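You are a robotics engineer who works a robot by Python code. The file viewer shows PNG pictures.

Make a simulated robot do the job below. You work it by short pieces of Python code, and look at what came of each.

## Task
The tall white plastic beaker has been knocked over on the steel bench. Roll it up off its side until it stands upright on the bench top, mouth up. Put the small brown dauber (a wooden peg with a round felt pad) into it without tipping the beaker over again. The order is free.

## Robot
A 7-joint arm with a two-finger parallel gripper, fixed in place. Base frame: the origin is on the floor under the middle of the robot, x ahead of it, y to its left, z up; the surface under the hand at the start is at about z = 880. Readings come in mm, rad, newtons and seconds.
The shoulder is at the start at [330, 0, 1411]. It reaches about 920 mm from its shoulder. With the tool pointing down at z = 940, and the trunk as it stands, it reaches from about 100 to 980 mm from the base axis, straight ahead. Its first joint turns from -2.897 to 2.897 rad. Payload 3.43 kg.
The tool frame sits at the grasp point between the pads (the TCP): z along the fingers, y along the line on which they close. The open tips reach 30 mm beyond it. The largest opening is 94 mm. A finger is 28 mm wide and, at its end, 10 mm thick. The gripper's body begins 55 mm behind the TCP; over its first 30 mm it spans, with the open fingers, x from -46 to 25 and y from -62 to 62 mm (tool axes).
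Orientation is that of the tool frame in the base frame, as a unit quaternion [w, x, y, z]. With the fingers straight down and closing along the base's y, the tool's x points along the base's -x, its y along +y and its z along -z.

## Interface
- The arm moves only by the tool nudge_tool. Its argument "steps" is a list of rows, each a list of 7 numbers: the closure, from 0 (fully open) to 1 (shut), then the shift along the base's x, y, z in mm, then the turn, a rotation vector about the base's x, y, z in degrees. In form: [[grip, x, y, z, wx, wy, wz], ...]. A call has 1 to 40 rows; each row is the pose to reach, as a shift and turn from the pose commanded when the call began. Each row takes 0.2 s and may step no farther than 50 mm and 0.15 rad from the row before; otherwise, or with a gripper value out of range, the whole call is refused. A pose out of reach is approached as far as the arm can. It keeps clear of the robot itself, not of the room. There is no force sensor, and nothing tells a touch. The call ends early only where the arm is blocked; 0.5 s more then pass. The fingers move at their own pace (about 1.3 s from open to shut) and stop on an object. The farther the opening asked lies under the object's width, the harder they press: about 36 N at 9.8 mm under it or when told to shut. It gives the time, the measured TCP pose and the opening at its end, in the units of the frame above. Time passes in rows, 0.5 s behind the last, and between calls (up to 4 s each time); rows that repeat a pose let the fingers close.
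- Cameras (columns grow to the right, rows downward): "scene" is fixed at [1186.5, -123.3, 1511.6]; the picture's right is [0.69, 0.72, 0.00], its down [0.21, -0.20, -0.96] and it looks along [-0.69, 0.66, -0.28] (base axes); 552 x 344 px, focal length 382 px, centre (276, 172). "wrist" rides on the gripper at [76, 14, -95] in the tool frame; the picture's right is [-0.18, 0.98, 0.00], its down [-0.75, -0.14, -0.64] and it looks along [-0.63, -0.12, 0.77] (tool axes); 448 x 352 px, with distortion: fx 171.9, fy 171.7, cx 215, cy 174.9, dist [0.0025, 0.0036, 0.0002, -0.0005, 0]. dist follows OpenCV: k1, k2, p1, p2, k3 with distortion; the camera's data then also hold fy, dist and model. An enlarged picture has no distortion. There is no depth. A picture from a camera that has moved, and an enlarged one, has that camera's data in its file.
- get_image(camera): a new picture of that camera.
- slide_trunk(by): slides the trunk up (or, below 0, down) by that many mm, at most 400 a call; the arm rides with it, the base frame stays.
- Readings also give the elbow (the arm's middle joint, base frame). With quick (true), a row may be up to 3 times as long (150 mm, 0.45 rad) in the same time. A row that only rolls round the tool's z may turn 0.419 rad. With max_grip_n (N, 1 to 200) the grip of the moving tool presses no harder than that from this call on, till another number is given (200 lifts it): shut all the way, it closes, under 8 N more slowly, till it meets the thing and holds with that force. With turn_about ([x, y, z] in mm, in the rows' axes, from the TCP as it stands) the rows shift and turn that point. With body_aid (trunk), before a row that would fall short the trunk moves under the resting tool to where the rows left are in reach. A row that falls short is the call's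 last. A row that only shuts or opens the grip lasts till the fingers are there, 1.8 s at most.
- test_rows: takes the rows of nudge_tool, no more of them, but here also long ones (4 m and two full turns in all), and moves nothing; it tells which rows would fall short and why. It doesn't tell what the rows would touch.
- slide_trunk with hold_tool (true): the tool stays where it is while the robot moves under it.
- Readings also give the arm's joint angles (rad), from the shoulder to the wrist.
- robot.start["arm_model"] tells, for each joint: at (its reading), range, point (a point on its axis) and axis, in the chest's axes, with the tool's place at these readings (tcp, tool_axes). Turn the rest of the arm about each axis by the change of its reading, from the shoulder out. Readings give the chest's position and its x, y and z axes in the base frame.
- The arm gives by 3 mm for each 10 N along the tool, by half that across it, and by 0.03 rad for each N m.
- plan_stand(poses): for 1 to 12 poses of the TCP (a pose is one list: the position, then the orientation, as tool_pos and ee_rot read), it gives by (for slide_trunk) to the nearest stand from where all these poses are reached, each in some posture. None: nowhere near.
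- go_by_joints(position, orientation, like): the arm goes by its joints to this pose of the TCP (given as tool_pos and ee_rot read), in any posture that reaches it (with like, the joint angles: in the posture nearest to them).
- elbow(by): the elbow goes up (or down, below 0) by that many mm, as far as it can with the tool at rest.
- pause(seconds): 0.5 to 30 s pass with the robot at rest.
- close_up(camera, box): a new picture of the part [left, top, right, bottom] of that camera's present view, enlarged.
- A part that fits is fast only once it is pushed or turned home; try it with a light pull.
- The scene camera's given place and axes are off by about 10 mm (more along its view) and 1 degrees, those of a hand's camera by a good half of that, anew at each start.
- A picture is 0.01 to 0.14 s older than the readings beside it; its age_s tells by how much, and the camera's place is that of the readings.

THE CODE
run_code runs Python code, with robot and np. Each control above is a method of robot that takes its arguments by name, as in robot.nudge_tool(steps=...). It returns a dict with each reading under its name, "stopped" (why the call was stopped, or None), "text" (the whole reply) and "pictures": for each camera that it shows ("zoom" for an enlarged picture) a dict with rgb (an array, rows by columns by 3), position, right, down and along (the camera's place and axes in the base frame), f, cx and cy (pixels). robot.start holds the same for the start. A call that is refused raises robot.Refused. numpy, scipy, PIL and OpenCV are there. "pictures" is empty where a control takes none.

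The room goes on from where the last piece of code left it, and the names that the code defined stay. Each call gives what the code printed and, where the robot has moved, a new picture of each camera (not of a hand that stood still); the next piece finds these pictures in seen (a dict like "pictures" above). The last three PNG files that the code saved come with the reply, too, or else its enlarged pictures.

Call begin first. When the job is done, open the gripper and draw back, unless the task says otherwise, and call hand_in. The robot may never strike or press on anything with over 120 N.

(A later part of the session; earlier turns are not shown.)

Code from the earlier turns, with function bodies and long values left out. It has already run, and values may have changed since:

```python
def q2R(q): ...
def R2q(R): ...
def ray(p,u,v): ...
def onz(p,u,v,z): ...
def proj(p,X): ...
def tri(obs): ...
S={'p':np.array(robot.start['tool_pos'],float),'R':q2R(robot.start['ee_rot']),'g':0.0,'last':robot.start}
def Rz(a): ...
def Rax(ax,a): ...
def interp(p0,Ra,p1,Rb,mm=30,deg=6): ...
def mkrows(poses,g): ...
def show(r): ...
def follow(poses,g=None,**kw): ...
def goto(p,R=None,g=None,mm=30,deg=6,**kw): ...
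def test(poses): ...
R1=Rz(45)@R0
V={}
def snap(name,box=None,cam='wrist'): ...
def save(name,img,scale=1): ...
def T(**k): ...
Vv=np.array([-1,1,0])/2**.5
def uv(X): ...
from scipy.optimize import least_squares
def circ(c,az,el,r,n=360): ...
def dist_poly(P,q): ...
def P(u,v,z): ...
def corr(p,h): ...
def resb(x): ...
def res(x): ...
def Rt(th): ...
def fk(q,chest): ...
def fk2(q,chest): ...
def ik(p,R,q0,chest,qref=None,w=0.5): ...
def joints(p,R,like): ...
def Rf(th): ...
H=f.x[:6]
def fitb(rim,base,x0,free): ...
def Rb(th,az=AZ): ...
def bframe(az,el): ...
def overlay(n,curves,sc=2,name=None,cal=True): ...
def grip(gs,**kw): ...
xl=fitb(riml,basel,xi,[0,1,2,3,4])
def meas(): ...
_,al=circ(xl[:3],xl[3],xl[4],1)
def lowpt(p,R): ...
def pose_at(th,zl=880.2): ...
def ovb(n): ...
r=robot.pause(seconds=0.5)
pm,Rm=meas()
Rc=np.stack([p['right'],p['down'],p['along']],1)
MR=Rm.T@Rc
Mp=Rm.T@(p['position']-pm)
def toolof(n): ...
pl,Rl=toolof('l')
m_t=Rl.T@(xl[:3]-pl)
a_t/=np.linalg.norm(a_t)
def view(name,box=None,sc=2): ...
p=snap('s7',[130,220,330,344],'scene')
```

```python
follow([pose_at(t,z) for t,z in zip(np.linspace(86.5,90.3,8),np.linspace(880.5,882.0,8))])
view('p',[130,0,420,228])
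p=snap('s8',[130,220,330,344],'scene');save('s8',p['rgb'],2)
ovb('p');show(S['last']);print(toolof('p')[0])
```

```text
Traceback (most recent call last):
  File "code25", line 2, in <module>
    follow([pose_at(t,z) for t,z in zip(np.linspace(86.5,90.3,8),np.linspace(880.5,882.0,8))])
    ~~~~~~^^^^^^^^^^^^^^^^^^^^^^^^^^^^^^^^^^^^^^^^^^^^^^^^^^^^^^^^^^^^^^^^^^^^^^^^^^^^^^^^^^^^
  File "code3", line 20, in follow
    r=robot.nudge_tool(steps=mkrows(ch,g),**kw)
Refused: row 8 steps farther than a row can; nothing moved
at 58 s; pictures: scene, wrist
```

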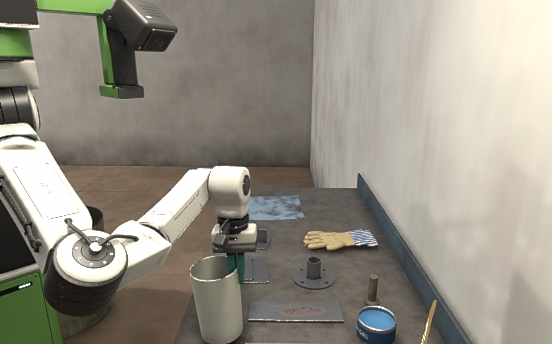

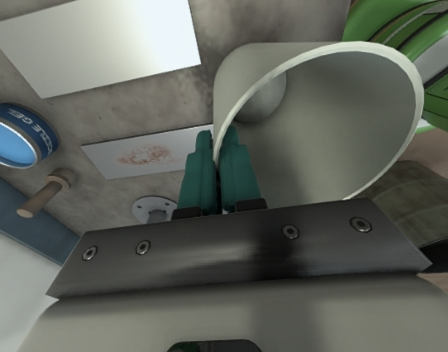

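```python
follow([pose_at(t,z) for t,z in zip(np.linspace(86.5,89.98,8),np.linspace(880.5,882.0,8))])
view('p',[130,0,420,228])
p=snap('s8',[130,220,330,344],'scene');save('s8',p['rgb'],2)
ovb('p');show(S['last']);print(toolof('p')[0])
```

```text
t 59.9 pos [566.3, 353.1, 1047.6] err [-1.048 -1.857  1.24 ] rot err [ 0.215  0.137 -0.017] w 7.1 stop None 
  q [0.031, 1.035, -1.723, 2.122, 1.063, -1.751, -0.265] elb [646.8, 29.7, 1225.4] trunk [-611.0, -1.0]
low [ 584.247 -197.748  883.083] tilt -89.73959409534692
t 60.4 pos [566.3, 353.1, 1047.7] err [-1.048 -1.857  1.34 ] rot err [ 0.215  0.137 -0.017] w 7.1 stop None 
  q [0.031, 1.035, -1.721, 2.122, 1.063, -1.751, -0.265] elb [646.8, 29.7, 1225.4] trunk [-611.0, -1.0]
[ 566.202  353.586 1051.49 ]
at 60 s; pictures: scene, wrist, s8.png, p.png
```

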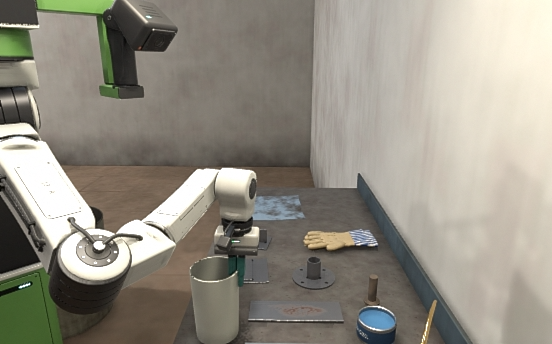

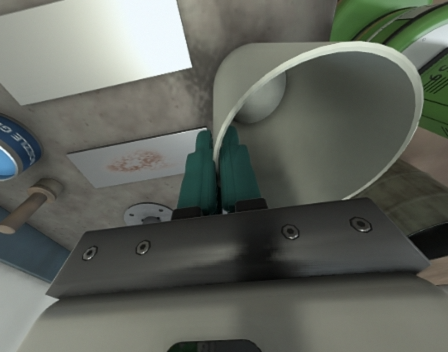

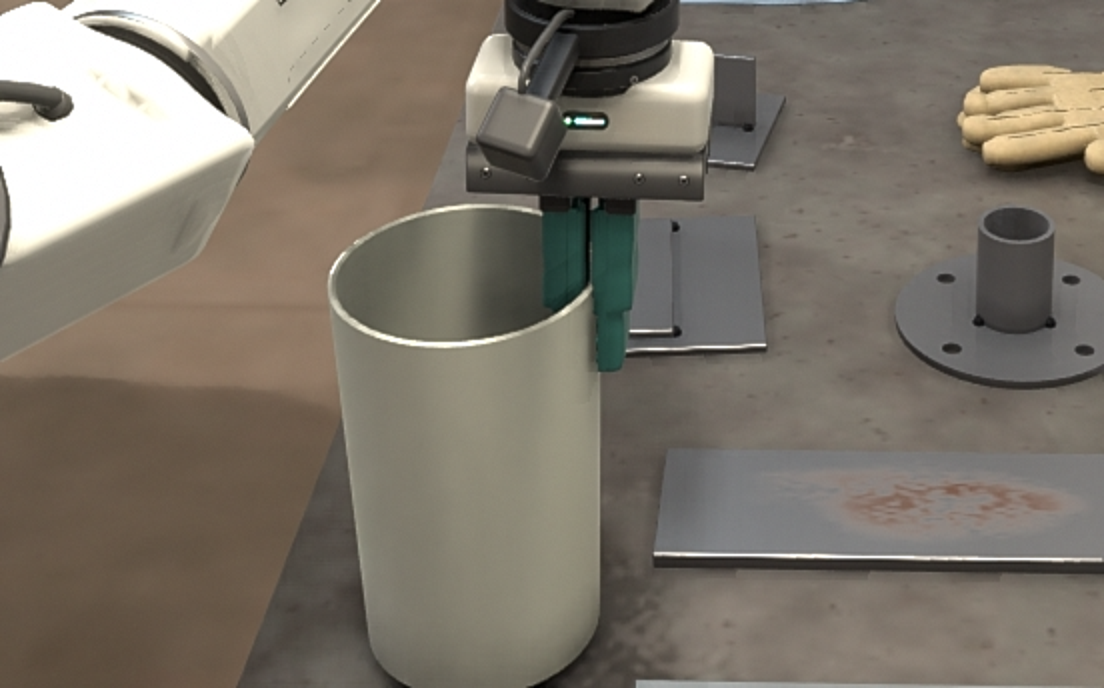

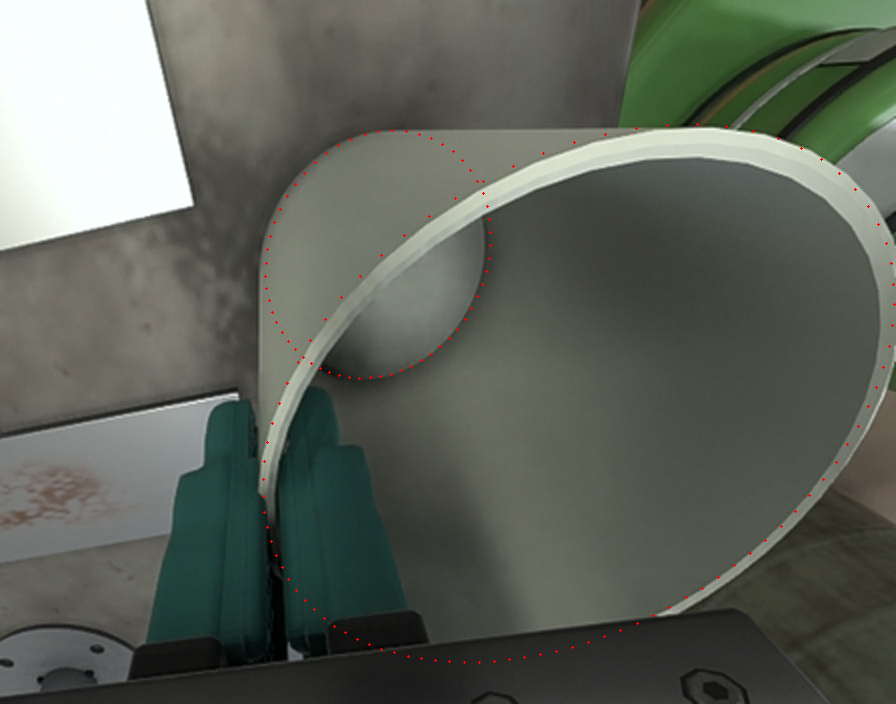

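```python
goto(S['p']+[0,0,-1.0])
grip([0.95,0.92,0.89,0.85,0.8,0.7,0.6,0.6])
view('q',[130,0,420,228])
p=snap('s9',[130,220,330,344],'scene');save('s9',p['rgb'],2)
```

```text
t 61.1 pos [567.6, 354.6, 1046.8] err [ 0.252 -0.357  1.44 ] rot err [ 0.215  0.137 -0.017] w 7.1 stop None 
  q [0.031, 1.033, -1.724, 2.119, 1.059, -1.747, -0.267] elb [646.8, 29.7, 1225.4] trunk [-611.0, -1.0]
t 63.7 pos [568.0, 354.8, 1046.7] err [ 0.652 -0.157  1.34 ] rot err [-0.102  0.271  0.089] w 37.6 stop None 
  q [0.028, 1.033, -1.719, 2.112, 1.068, -1.749, -0.271] elb [646.0, 26.1, 1221.7] trunk [-611.0, -1.0]
at 64 s; pictures: scene, wrist, q.png, s9.png
```

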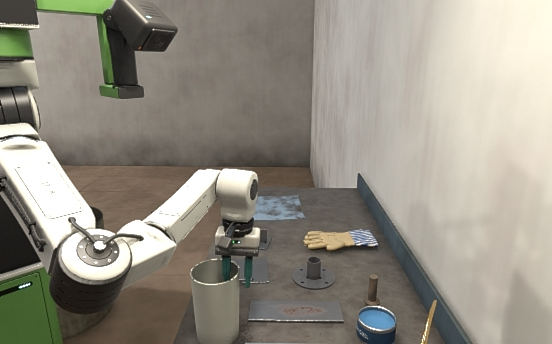

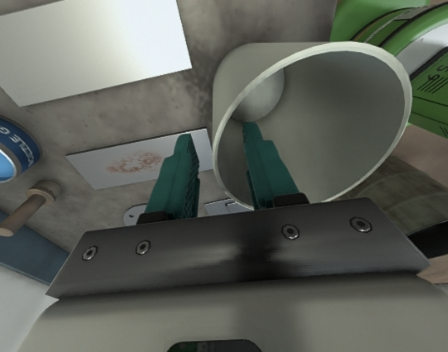

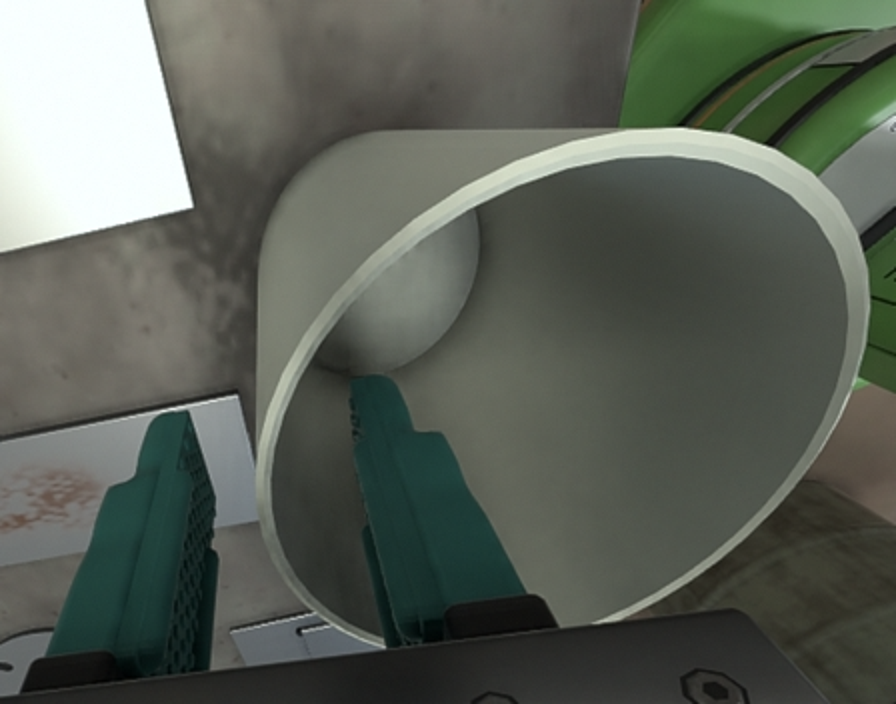

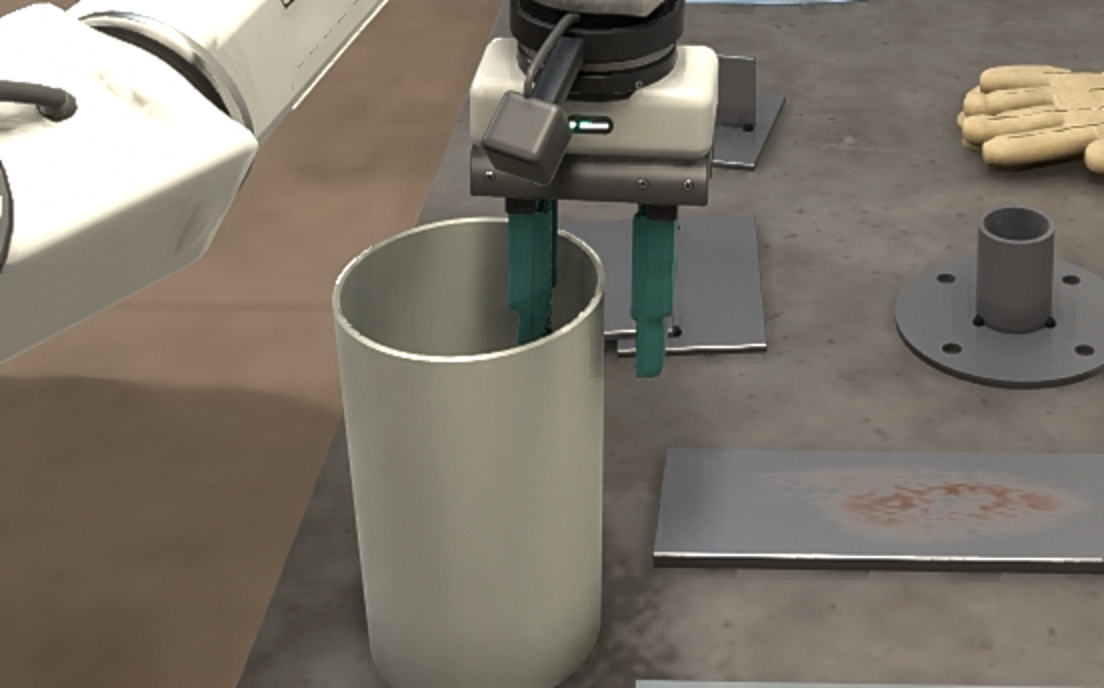

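```python
goto(S['p']+[0,0,75],mm=12)
goto(P(640,-170,1170),Rf(0))
view('r',[130,0,400,212])
p=snap('s10',[130,220,330,344],'scene');save('s10',p['rgb'],2)
```

```text
t 66.0 pos [567.6, 354.6, 1121.5] err [ 0.252 -0.357  1.14 ] rot err [-0.102  0.271  0.089] w 37.6 stop None 
  q [0.0, 1.241, -1.641, 2.203, 1.297, -1.728, -0.161] elb [678.5, 40.9, 1297.2] trunk [-611.0, -1.0]
t 66.9 pos [573.8, 332.7, 1172.0] err [1.044 0.36  2.   ] rot err [ 0.106 -0.044  0.078] w 37.6 stop None 
  q [0.068, 1.367, -1.578, 2.314, 1.414, -1.703, -0.122] elb [695.8, 13.5, 1339.7] trunk [-611.0, -1.0]
at 67 s; pictures: scene, wrist, r.png, s10.png
```

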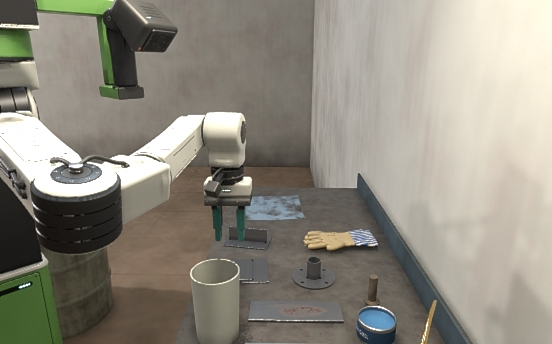

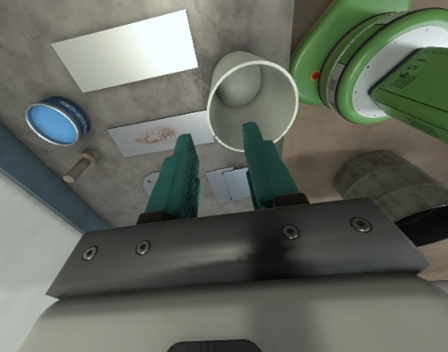

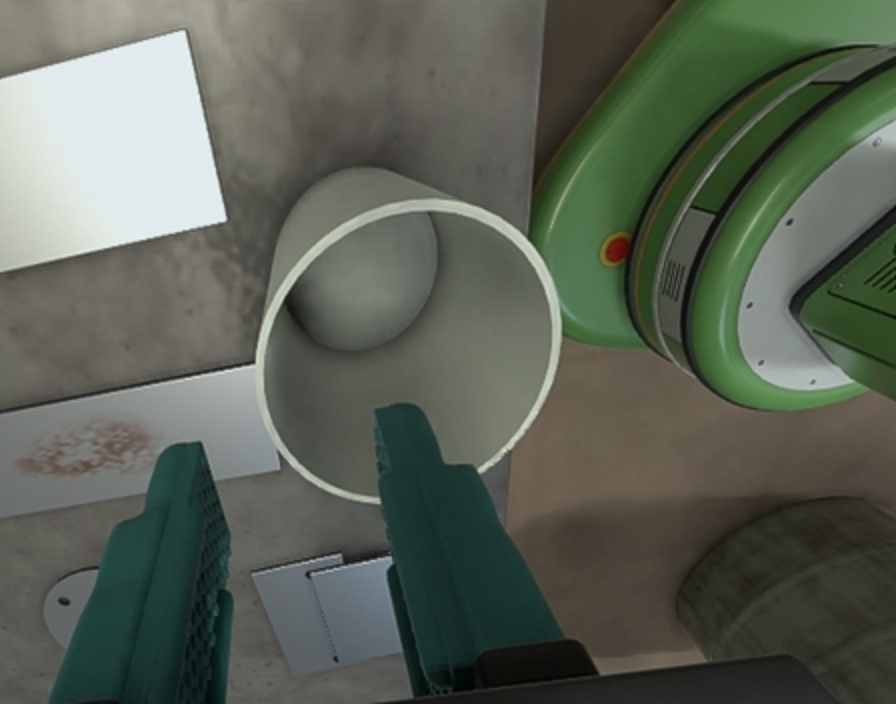

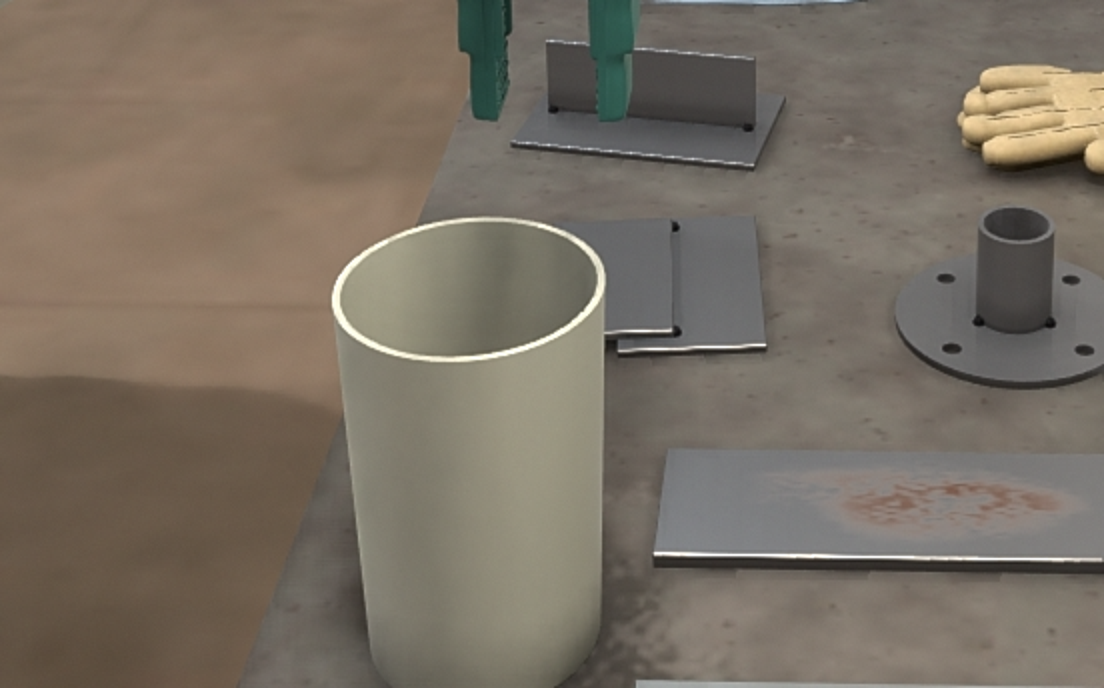

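```python
def fitc(obs,x0,free):
    def rr(y):
        x=np.array(x0,float);x[free]=y
        C,_=circ(x[:3],0,np.pi/2,x[3]);o=[]
        for n,l in obs.items():
            Pp=proj(corr(V[n],H),C);o+=[dist_poly(Pp,np.array(q)/2) for q in l]
        return o
    f=least_squares(rr,np.array(x0,float)[free]);x=np.array(x0,float);x[free]=f.x
    print(uv(x[:3]),x[3].round(1),'rms',np.sqrt(np.mean(f.fun**2)).round(2));return x
rq={'q':[(256,480),(280,380),(330,300),(420,212),(540,148),(670,127),(770,145),(840,200),(871,290),(850,400),(790,490),(700,578),(290,585)],
'r':[(255,375),(275,295),(330,232),(420,198),(490,210),(545,260),(562,330),(545,400),(500,462),(370,503),(300,474),(268,430)]}
BR=fitc(rq,list(P(600,-150,1048))+[55],[0,1,2,3])
fl={'q':[(478,215),(480,250),(465,305),(430,350),(390,371),(325,370)],'r':[(431,215),(439,260),(425,310),(390,343),(350,352),(310,338),(288,305)]}
BF=fitc(fl,list(P(600,-150,884))+[46],[0,1,2,3])
dt={'b2':[(624,527),(640,501),(675,492),(705,501),(713,520),(697,544),(665,552),(635,545)],'e':[(617,410),(630,387),(655,378),(673,387),(668,408),(640,424)],'g':[(167,575),(180,567),(200,574),(206,587),(193,594),(174,587)]}
DT=fitc(dt,list(P(992.6,-49.8,976.7))+[10],[0,1,2,3])
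dc={'b2':[(549,335),(565,298),(620,274),(675,283),(697,315),(685,352),(570,370)],'e':[(520,350),(535,318),(580,296),(603,303),(607,325),(545,377)]}
DC=fitc(dc,list(P(992.6,-49.8,905))+[19],[0,1,2,3])
def Rd(phi,yaw=58.6): return Rz(yaw-45)@Rax(Vv,-phi)@R1
for phi in(20,25,30,35,40):
  for cz in(1200,1280,1350):
    ch=np.array([329.9,0,cz]);pt=DT[:3]-[0,0,15]
    q,e=ik(pt,Rd(phi),np.array([-0.6,1.4,-1.57,1.0,1.5,-1.2,0.6]),ch);pts=fk2(q,ch)[0]
    print(phi,cz,q,round(e,1),'elb',pts[3].round(),'wr',pts[5].round())
```

```text
[ 600.707 -150.487 1048.58 ] 56.1 rms 1.13
[ 600.42  -148.486  877.235] 48.0 rms 0.57
[992.222 -50.077 976.945] 11.2 rms 0.67
[992.798 -50.277 905.002] 21.1 rms 0.45
20 1200 [-0.808  1.505 -1.633  0.633  1.43  -1.165  0.458] 0.0 elb [ 558.  293. 1174.] wr [ 700.  606. 1155.]
20 1280 [-0.921  1.414 -1.769  0.402  1.569 -1.011  0.351] 3.9 elb [ 521.  313. 1215.] wr [ 698.  602. 1155.]
20 1350 [-0.921  1.322 -1.834  0.402  1.57  -0.884  0.381] 17.5 elb [ 517.  306. 1250.] wr [ 690.  589. 1157.]
25 1200 [-0.689  1.494 -1.652  0.877  1.313 -1.093  0.62 ] 0.0 elb [ 591.  264. 1169.] wr [ 692.  592. 1148.]
25 1280 [-0.755  1.383 -1.695  0.729  1.299 -0.97   0.574] 0.0 elb [ 569.  276. 1207.] wr [ 692.  592. 1148.]
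25 1350 [-0.921  1.314 -1.877  0.402  1.569 -0.798  0.408] 5.3 elb [ 516.  305. 1245.] wr [ 689.  587. 1148.]
30 1200 [-0.616  1.471 -1.657  1.019  1.186 -1.033  0.735] 0.0 elb [ 609.  244. 1160.] wr [ 684.  579. 1139.]
30 1280 [-0.667  1.36  -1.706  0.897  1.142 -0.911  0.719] 0.0 elb [ 591.  253. 1198.] wr [ 684.  579. 1139.]
30 1350 [-0.784  1.268 -1.746  0.649  1.206 -0.771  0.621] 0.0 elb [ 553.  275. 1234.] wr [ 684.  579. 1139.]
35 1200 [-0.562  1.436 -1.647  1.119  1.042 -0.988  0.828] 0.0 elb [ 620.  227. 1148.] wr [ 676.  566. 1130.]
35 1280 [-0.607  1.321 -1.692  0.999  0.974 -0.869  0.827] 0.0 elb [ 603.  235. 1184.] wr [ 676.  566. 1130.]
35 1350 [-0.696  1.232 -1.735  0.798  0.985 -0.727  0.786] 0.0 elb [ 573.  251. 1221.] wr [ 676.  566. 1130.]
40 1200 [-0.52   1.386 -1.624  1.19   0.886 -0.956  0.902] 0.0 elb [ 627.  214. 1130.] wr [ 668.  554. 1119.]
40 1280 [-0.563  1.268 -1.66   1.065  0.798 -0.837  0.908] 0.0 elb [ 608.  220. 1166.] wr [ 668.  554. 1119.]
40 1350 [-0.643  1.178 -1.692  0.873  0.773 -0.694  0.895] 0.0 elb [ 580.  234. 1204.] wr [ 668.  554. 1119.]
at 67 s; pictures: none, as the robot has not moved
```

```python
goto(P(780,-140,1190),Rd(10),g=0.35)
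r=robot.slide_trunk(by=-110,hold_tool=True);S['last']=r;show(r)
pd=DT[:3].copy();pd[2]=960
Rdg=Rd(30)
test([(pd-Rdg[:,2]*60+[0,0,80],Rdg),(pd-Rdg[:,2]*80,Rdg),(pd,Rdg),(pd+[0,0,80],Rdg)])
```

```text
t 70.5 pos [650.8, 451.4, 1191.1] err [ 0.262 -1.148  1.1  ] rot err [0.017 0.275 0.055] w 61.5 stop None 
  q [-0.143, 1.297, -1.438, 1.913, 1.211, -1.684, 0.969] elb [681.0, 90.6, 1318.9] trunk [-611.0, -1.0]
t 72.8 pos [650.1, 451.7, 1189.6] err [-0.438 -0.848 -0.4  ] rot err [-0.078  0.21   0.103] w 61.5 stop None 
  q [-0.178, 1.464, -1.269, 1.897, 1.415, -1.798, 0.993] elb [691.0, 100.9, 1279.1] trunk [-501.0, 109.0]
every row is in reach
at 73 s; pictures: scene, wrist
```

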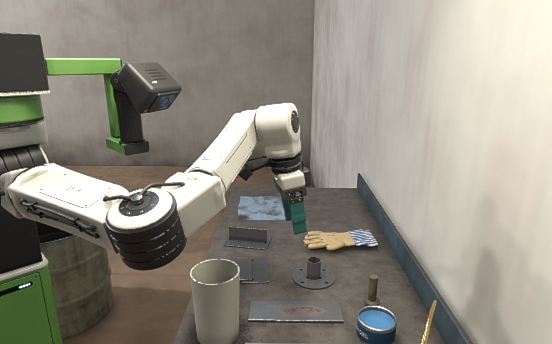

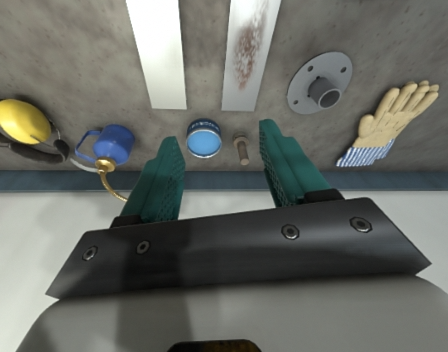

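```python
goto(pd-Rdg[:,2]*60+[0,0,70],Rdg,mm=20)
print(fk2(np.array(S['last']['joint angles']),np.array(S['last']['chest position']))[0].round())
view('t',[130,0,320,150])
overlay('t',[circ(DT[:3],0,np.pi/2,DT[3],30)[0],circ(DC[:3],0,np.pi/2,DC[3],40)[0]])
```

```text
t 76.3 pos [721.0, 640.4, 1082.0] err [-0.386 -0.191  0.038] rot err [-0.008  0.073  0.067] w 61.5 stop None 
  q [-0.522, 1.36, -1.45, 1.236, 0.979, -1.223, 0.77] elb [626.9, 212.0, 1233.5] trunk [-501.0, 109.0]
[[ 329.    1. 1407.]
 [ 329.    1. 1307.]
 [ 424.   55. 1284.]
 [ 626.  214. 1234.]
 [ 644.  324. 1230.]
 [ 666.  554. 1261.]
 [ 684.  584. 1201.]
 [ 719.  642. 1084.]]
at 77 s; pictures: scene, wrist, t.png
```

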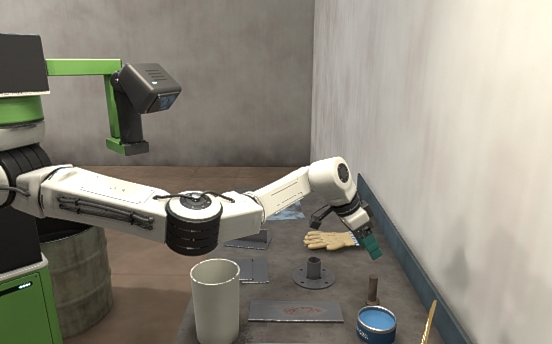

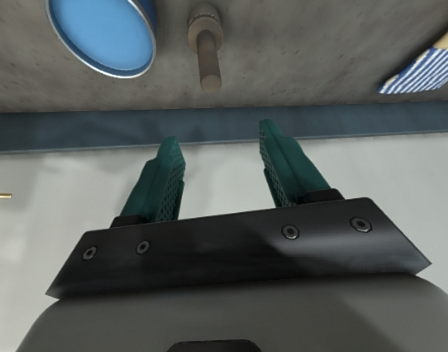

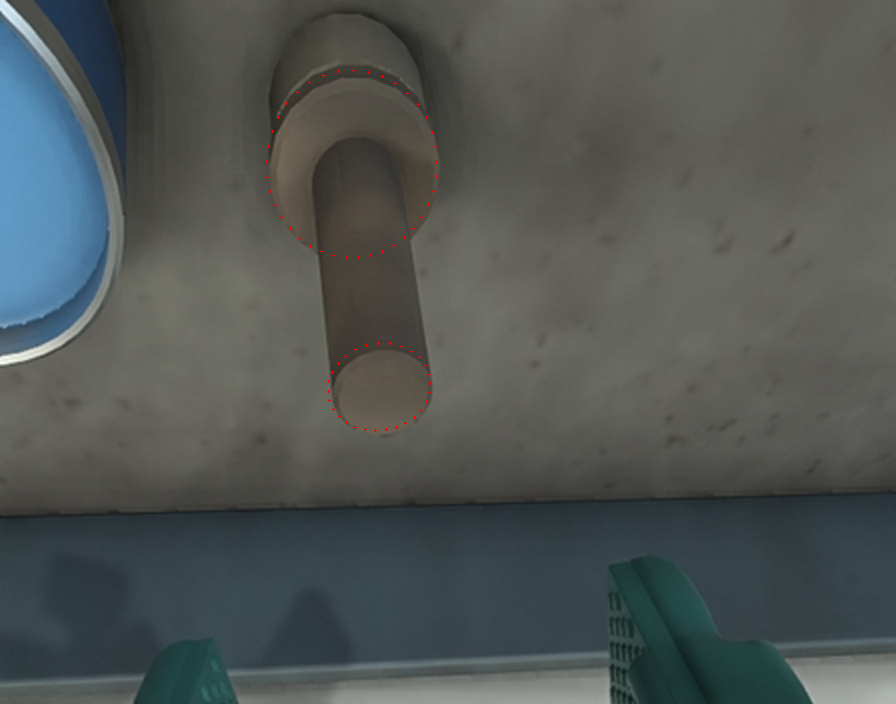

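```python
pd=pd+np.array([0.4,0.8,0])
goto(pd-Rdg[:,2]*45+[0,0,10],Rdg,mm=15)
print(fk2(np.array(S['last']['joint angles']),np.array(S['last']['chest position']))[0].round())
if S['last']['elbow'][2]>1180:
    goto(pd,Rdg,mm=10)
view('u',[110,20,330,193])
p=snap('s11',[290,220,450,344],'scene');save('s11',p['rgb'],2)
overlay('u',[circ(DT[:3],0,np.pi/2,DT[3],30)[0],circ(DC[:3],0,np.pi/2,DC[3],40)[0]])
```

```text
t 78.2 pos [723.6, 646.3, 1010.3] err [-2.094 -1.493  1.329] rot err [0.008 0.209 0.203] w 61.5 stop None 
  q [-0.565, 1.267, -1.494, 1.11, 0.923, -1.098, 0.744] elb [610.4, 218.4, 1197.1] trunk [-501.0, 109.0]
[[ 329.    1. 1408.]
 [ 329.    1. 1308.]
 [ 419.   58. 1274.]
 [ 609.  222. 1199.]
 [ 634.  330. 1181.]
 [ 671.  559. 1188.]
 [ 689.  589. 1127.]
 [ 724.  647. 1010.]]
t 79.9 pos [735.8, 666.2, 961.4] err [-1.616 -0.797  1.4  ] rot err [0.034 0.224 0.107] w 61.5 stop None 
  q [-0.709, 1.232, -1.485, 0.81, 0.969, -0.953, 0.623] elb [569.8, 258.1, 1186.6] trunk [-501.0, 109.0]
at 80 s; pictures: scene, wrist, s11.png, u.png
```

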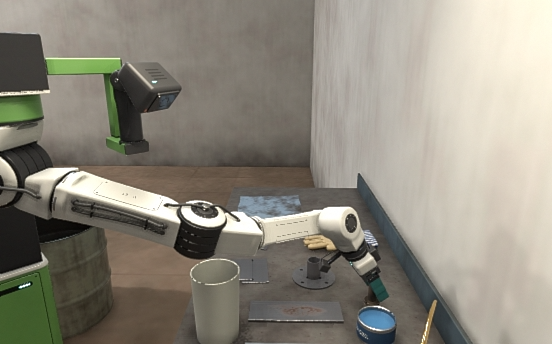

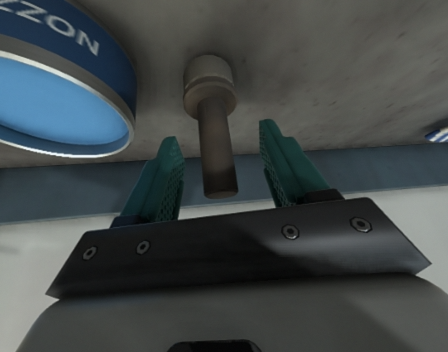

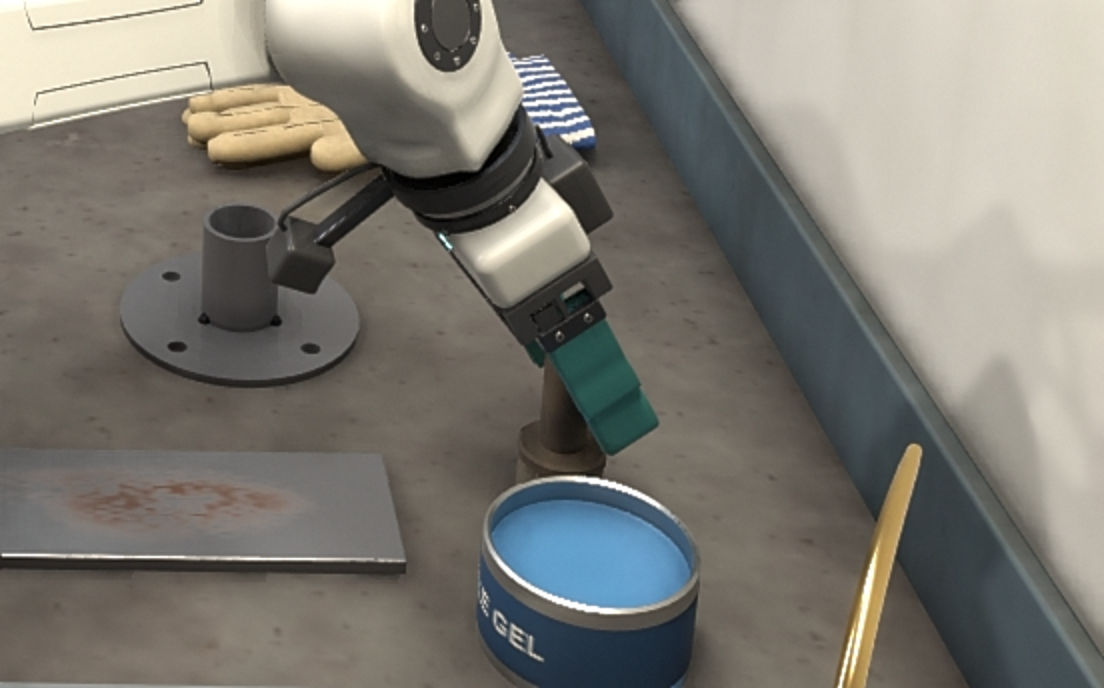

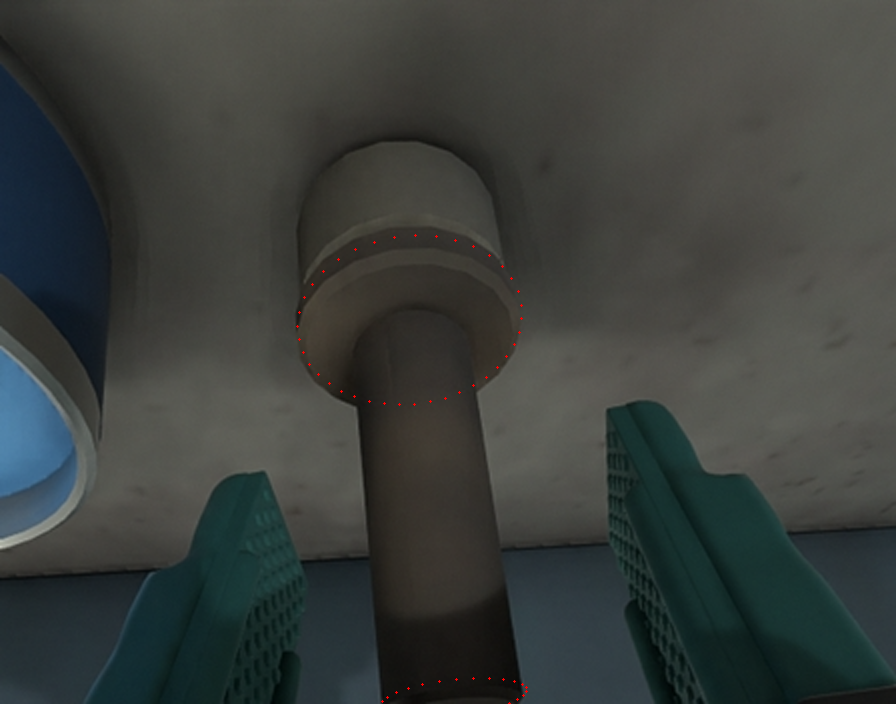

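```python
grip([0.55,0.65,0.72,0.78,0.85,0.95,1,1],max_grip_n=30)
view('v',[110,20,330,193])
pgr,Rgr=meas()
goto(pd+[0,0,40],Rdg,mm=8)
goto(pd+P(-25,0,120),Rdg,mm=20)
view('w',[110,20,330,193])
p=snap('s12',[270,190,470,330],'scene');save('s12',p['rgb'],2)
```

```text
t 83.6 pos [736.0, 666.2, 961.2] err [-1.416 -0.797  1.2  ] rot err [0.404 0.017 0.169] w 24.4 stop None 
  q [-0.703, 1.229, -1.485, 0.817, 0.958, -0.948, 0.63] elb [572.1, 257.6, 1187.6] trunk [-501.0, 109.0]
t 85.6 pos [737.7, 665.6, 1001.1] err [ 0.284 -1.397  1.1  ] rot err [ 0.185 -0.106  0.214] w 24.4 stop None 
  q [-0.663, 1.278, -1.484, 0.908, 0.972, -1.018, 0.654] elb [584.8, 248.2, 1205.4] trunk [-501.0, 109.0]
t 87.1 pos [718.7, 647.4, 1080.7] err [-1.039 -1.92   0.7  ] rot err [0.088 0.127 0.092] w 24.4 stop None 
  q [-0.548, 1.354, -1.445, 1.194, 0.976, -1.21, 0.759] elb [620.1, 220.6, 1235.3] trunk [-501.0, 109.0]
at 88 s; pictures: scene, wrist, v.png, w.png, s12.png
```

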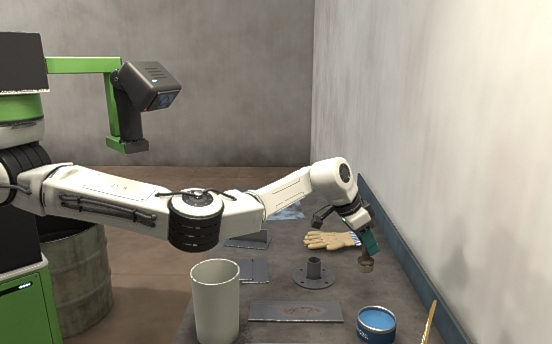

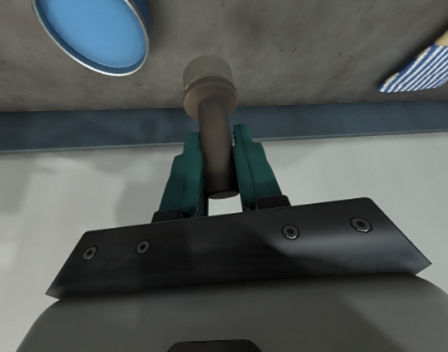

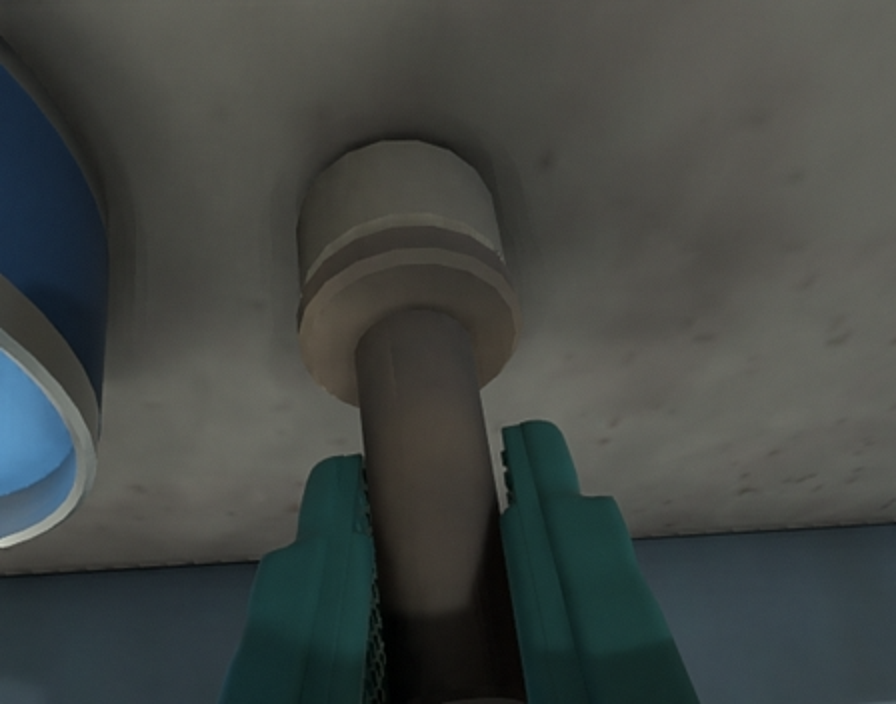

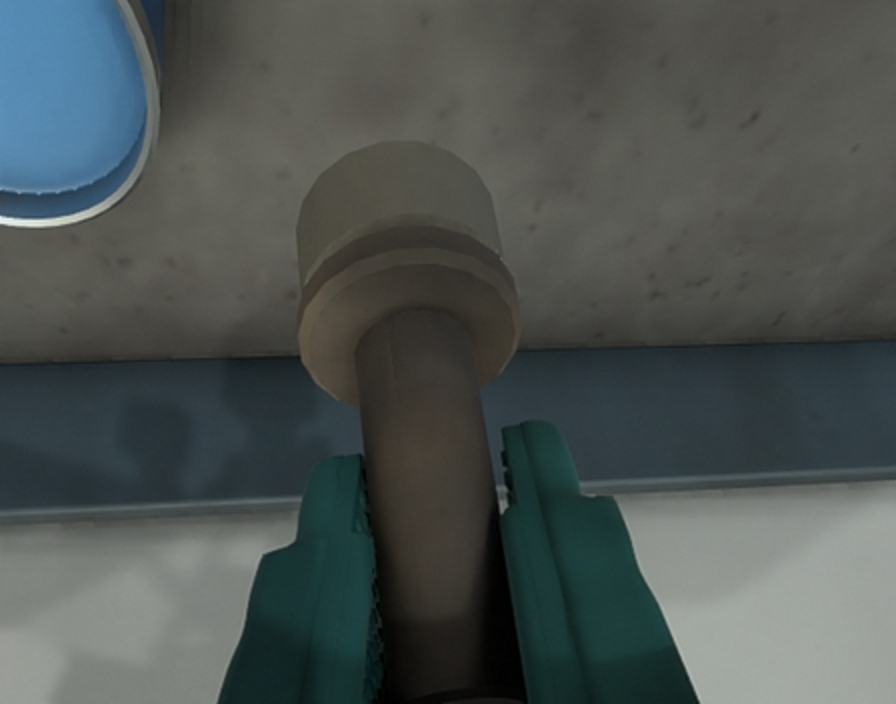

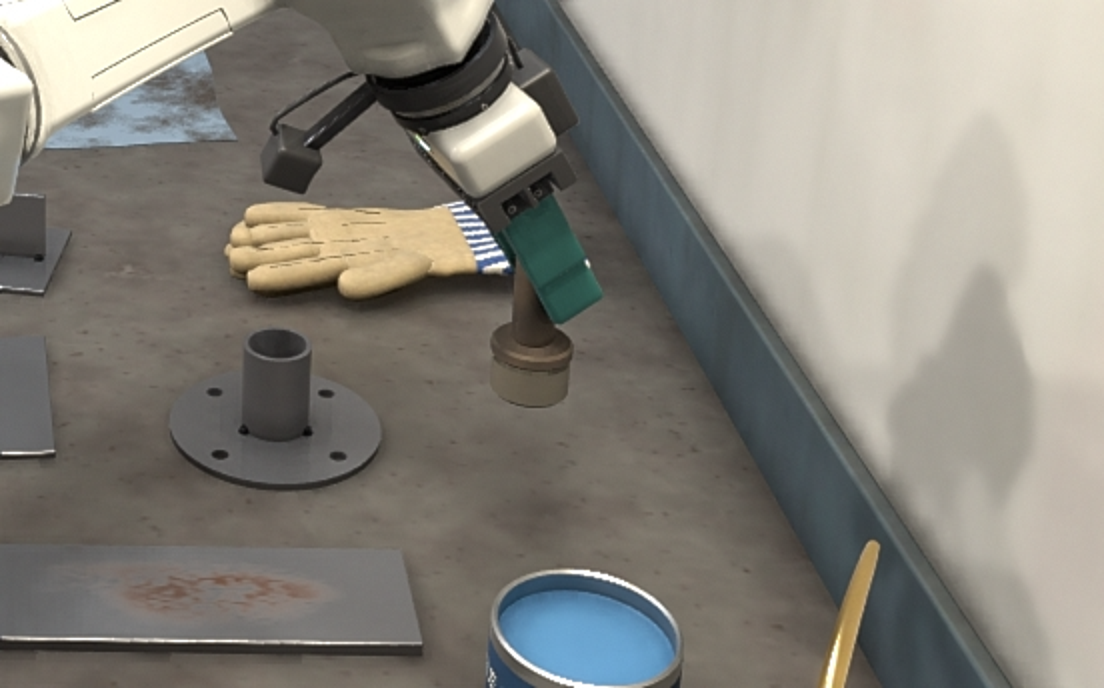

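```python
ps=P(872,-150,960)
goto(ps+[0,0,125],Rdg,mm=20)
r=robot.slide_trunk(by=70,hold_tool=True);S['last']=r;show(r)
test([(ps,Rdg),(ps+[0,0,90],Rdg),(ps+[0,0,90],Rd(0)),(ps+[0,0,35],Rd(0))])
goto(ps+[0,0,40],Rdg,mm=15)
print(fk2(np.array(S['last']['joint angles']),np.array(S['last']['chest position']))[0].round())
view('x',[110,20,330,193])
```

```text
t 89.5 pos [721.3, 508.2, 1084.6] err [-1.363 -2.331 -0.4  ] rot err [0.088 0.127 0.092] w 24.4 stop None 
  q [-0.127, 1.283, -1.499, 1.787, 0.906, -1.356, 0.881] elb [676.8, 80.8, 1204.1] trunk [-501.0, 109.0]
t 91.2 pos [721.0, 510.1, 1084.3] err [-1.663 -0.431 -0.7  ] rot err [0.088 0.127 0.092] w 24.4 stop None 
  q [-0.122, 1.197, -1.59, 1.731, 0.806, -1.262, 0.88] elb [666.9, 81.0, 1238.2] trunk [-571.0, 39.0]
every row is in reach
t 92.8 pos [720.1, 510.1, 1000.7] err [-2.563 -0.431  0.7  ] rot err [0.088 0.127 0.092] w 24.4 stop None 
  q [-0.136, 1.08, -1.679, 1.602, 0.684, -1.124, 0.867] elb [649.2, 81.6, 1199.1] trunk [-571.0, 39.0]
[[ 331.    0. 1478.]
 [ 331.    0. 1378.]
 [ 428.   13. 1325.]
 [ 648.   81. 1199.]
 [ 658.  189. 1173.]
 [ 669.  422. 1180.]
 [ 687.  452. 1119.]
 [ 722.  510. 1002.]]
at 93 s; pictures: scene, wrist, x.png
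```

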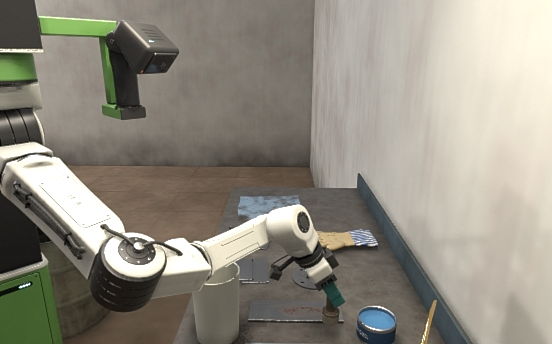

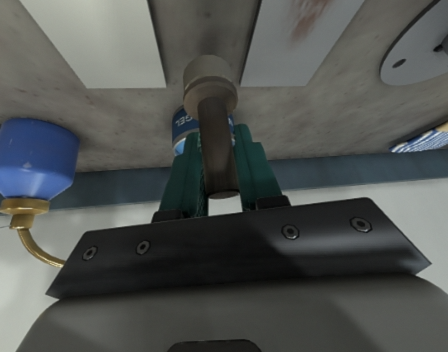

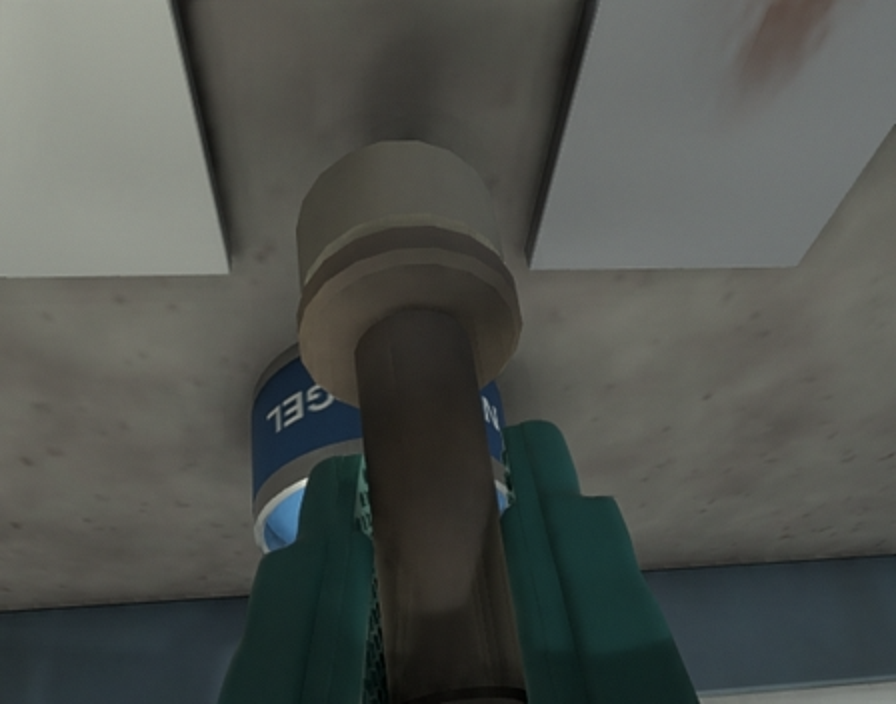

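```python
goto(ps+[0,0,8],Rdg,mm=10)
goto(ps+[0,0,-0.8],Rdg,mm=2)
view('y',[110,20,330,193])
grip([0.8,0.76,0.73,0.70,0.66,0.6,0.5,0.45,0.45])
view('z',[110,20,330,193])
```

```text
t 94.6 pos [719.5, 510.4, 967.7] err [-3.163 -0.131 -0.3  ] rot err [0.02  0.25  0.053] w 24.4 stop None 
  q [-0.148, 1.03, -1.696, 1.536, 0.642, -1.072, 0.853] elb [637.7, 84.0, 1182.3] trunk [-571.0, 39.0]
t 96.0 pos [720.8, 510.4, 959.4] err [-1.863 -0.131  0.2  ] rot err [0.159 0.167 0.215] w 24.4 stop None 
  q [-0.15, 1.019, -1.698, 1.518, 0.637, -1.056, 0.846] elb [635.3, 82.8, 1178.6] trunk [-571.0, 39.0]
t 100.0 pos [721.8, 509.6, 959.2] err [-0.863 -0.931  0.   ] rot err [0.131 0.278 0.133] w 52.1 stop None 
  q [-0.152, 1.028, -1.71, 1.515, 0.644, -1.047, 0.853] elb [636.6, 85.0, 1179.7] trunk [-571.0, 39.0]
at 101 s; pictures: scene, wrist, y.png, z.png
```

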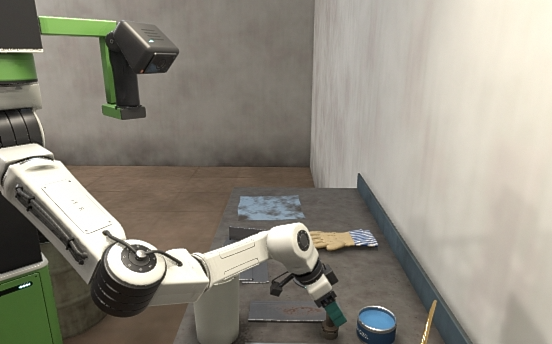

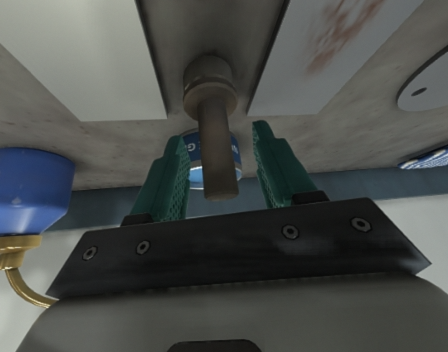

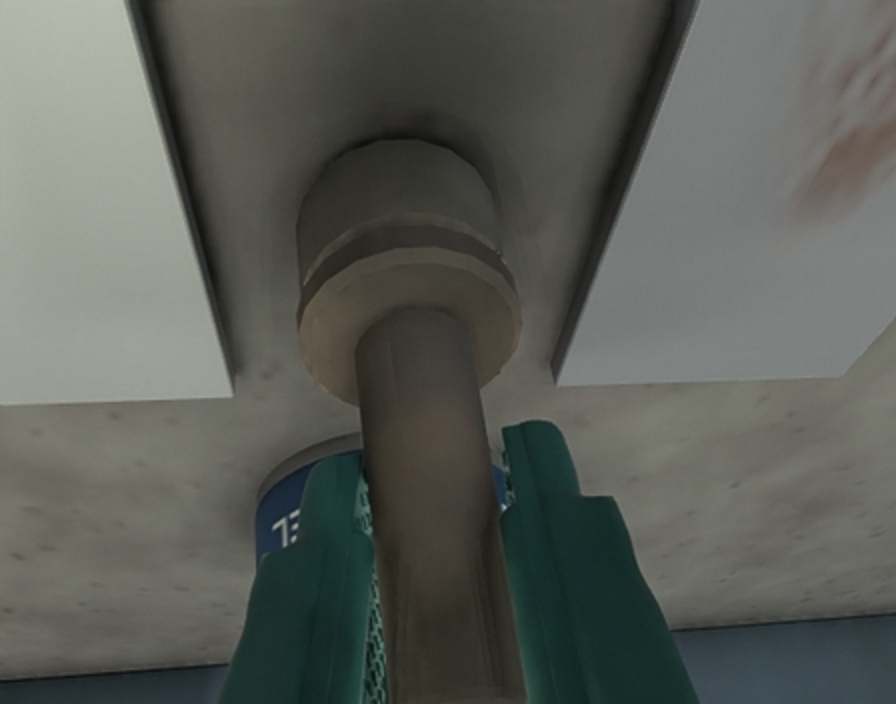

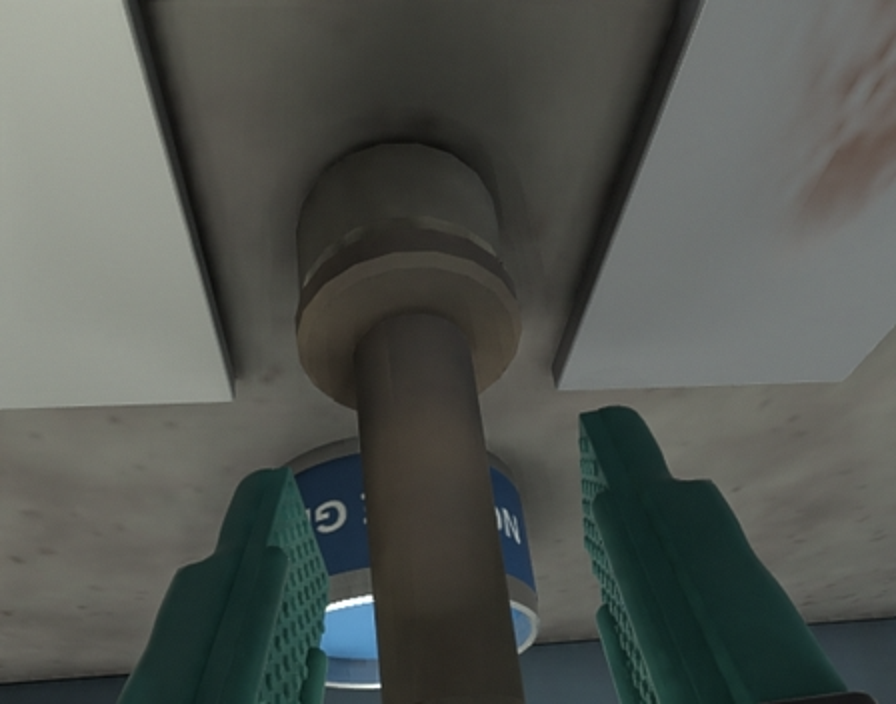

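```python
goto(ps+[0,0,85],Rdg,mm=15)
Rv=Rd(0)
goto(ps+[0,0,85],Rv,deg=4)
view('A',[130,20,310,161])
dtop=ps.copy();dtop[2]=977
overlay('A',[circ(dtop,0,np.pi/2,11.2,30)[0],circ(dtop-[0,0,71],0,np.pi/2,21,40)[0]])
p=snap('s13',[270,230,450,344],'scene');save('s13',p['rgb'],2)
```

```text
t 102.2 pos [722.4, 509.0, 1043.7] err [-0.263 -1.531 -1.3  ] rot err [0.008 0.209 0.203] w 52.1 stop None 
  q [-0.126, 1.143, -1.639, 1.674, 0.747, -1.194, 0.873] elb [660.0, 78.9, 1219.3] trunk [-571.0, 39.0]
t 104.3 pos [721.9, 508.5, 1043.6] err [-0.763 -2.031 -1.4  ] rot err [-0.256 -0.012  0.222] w 52.1 stop None 
  q [-0.401, 1.3, -1.538, 1.239, 1.304, -1.517, 0.618] elb [645.8, 174.7, 1278.7] trunk [-571.0, 39.0]
at 105 s; pictures: scene, wrist, A.png, s13.png
```

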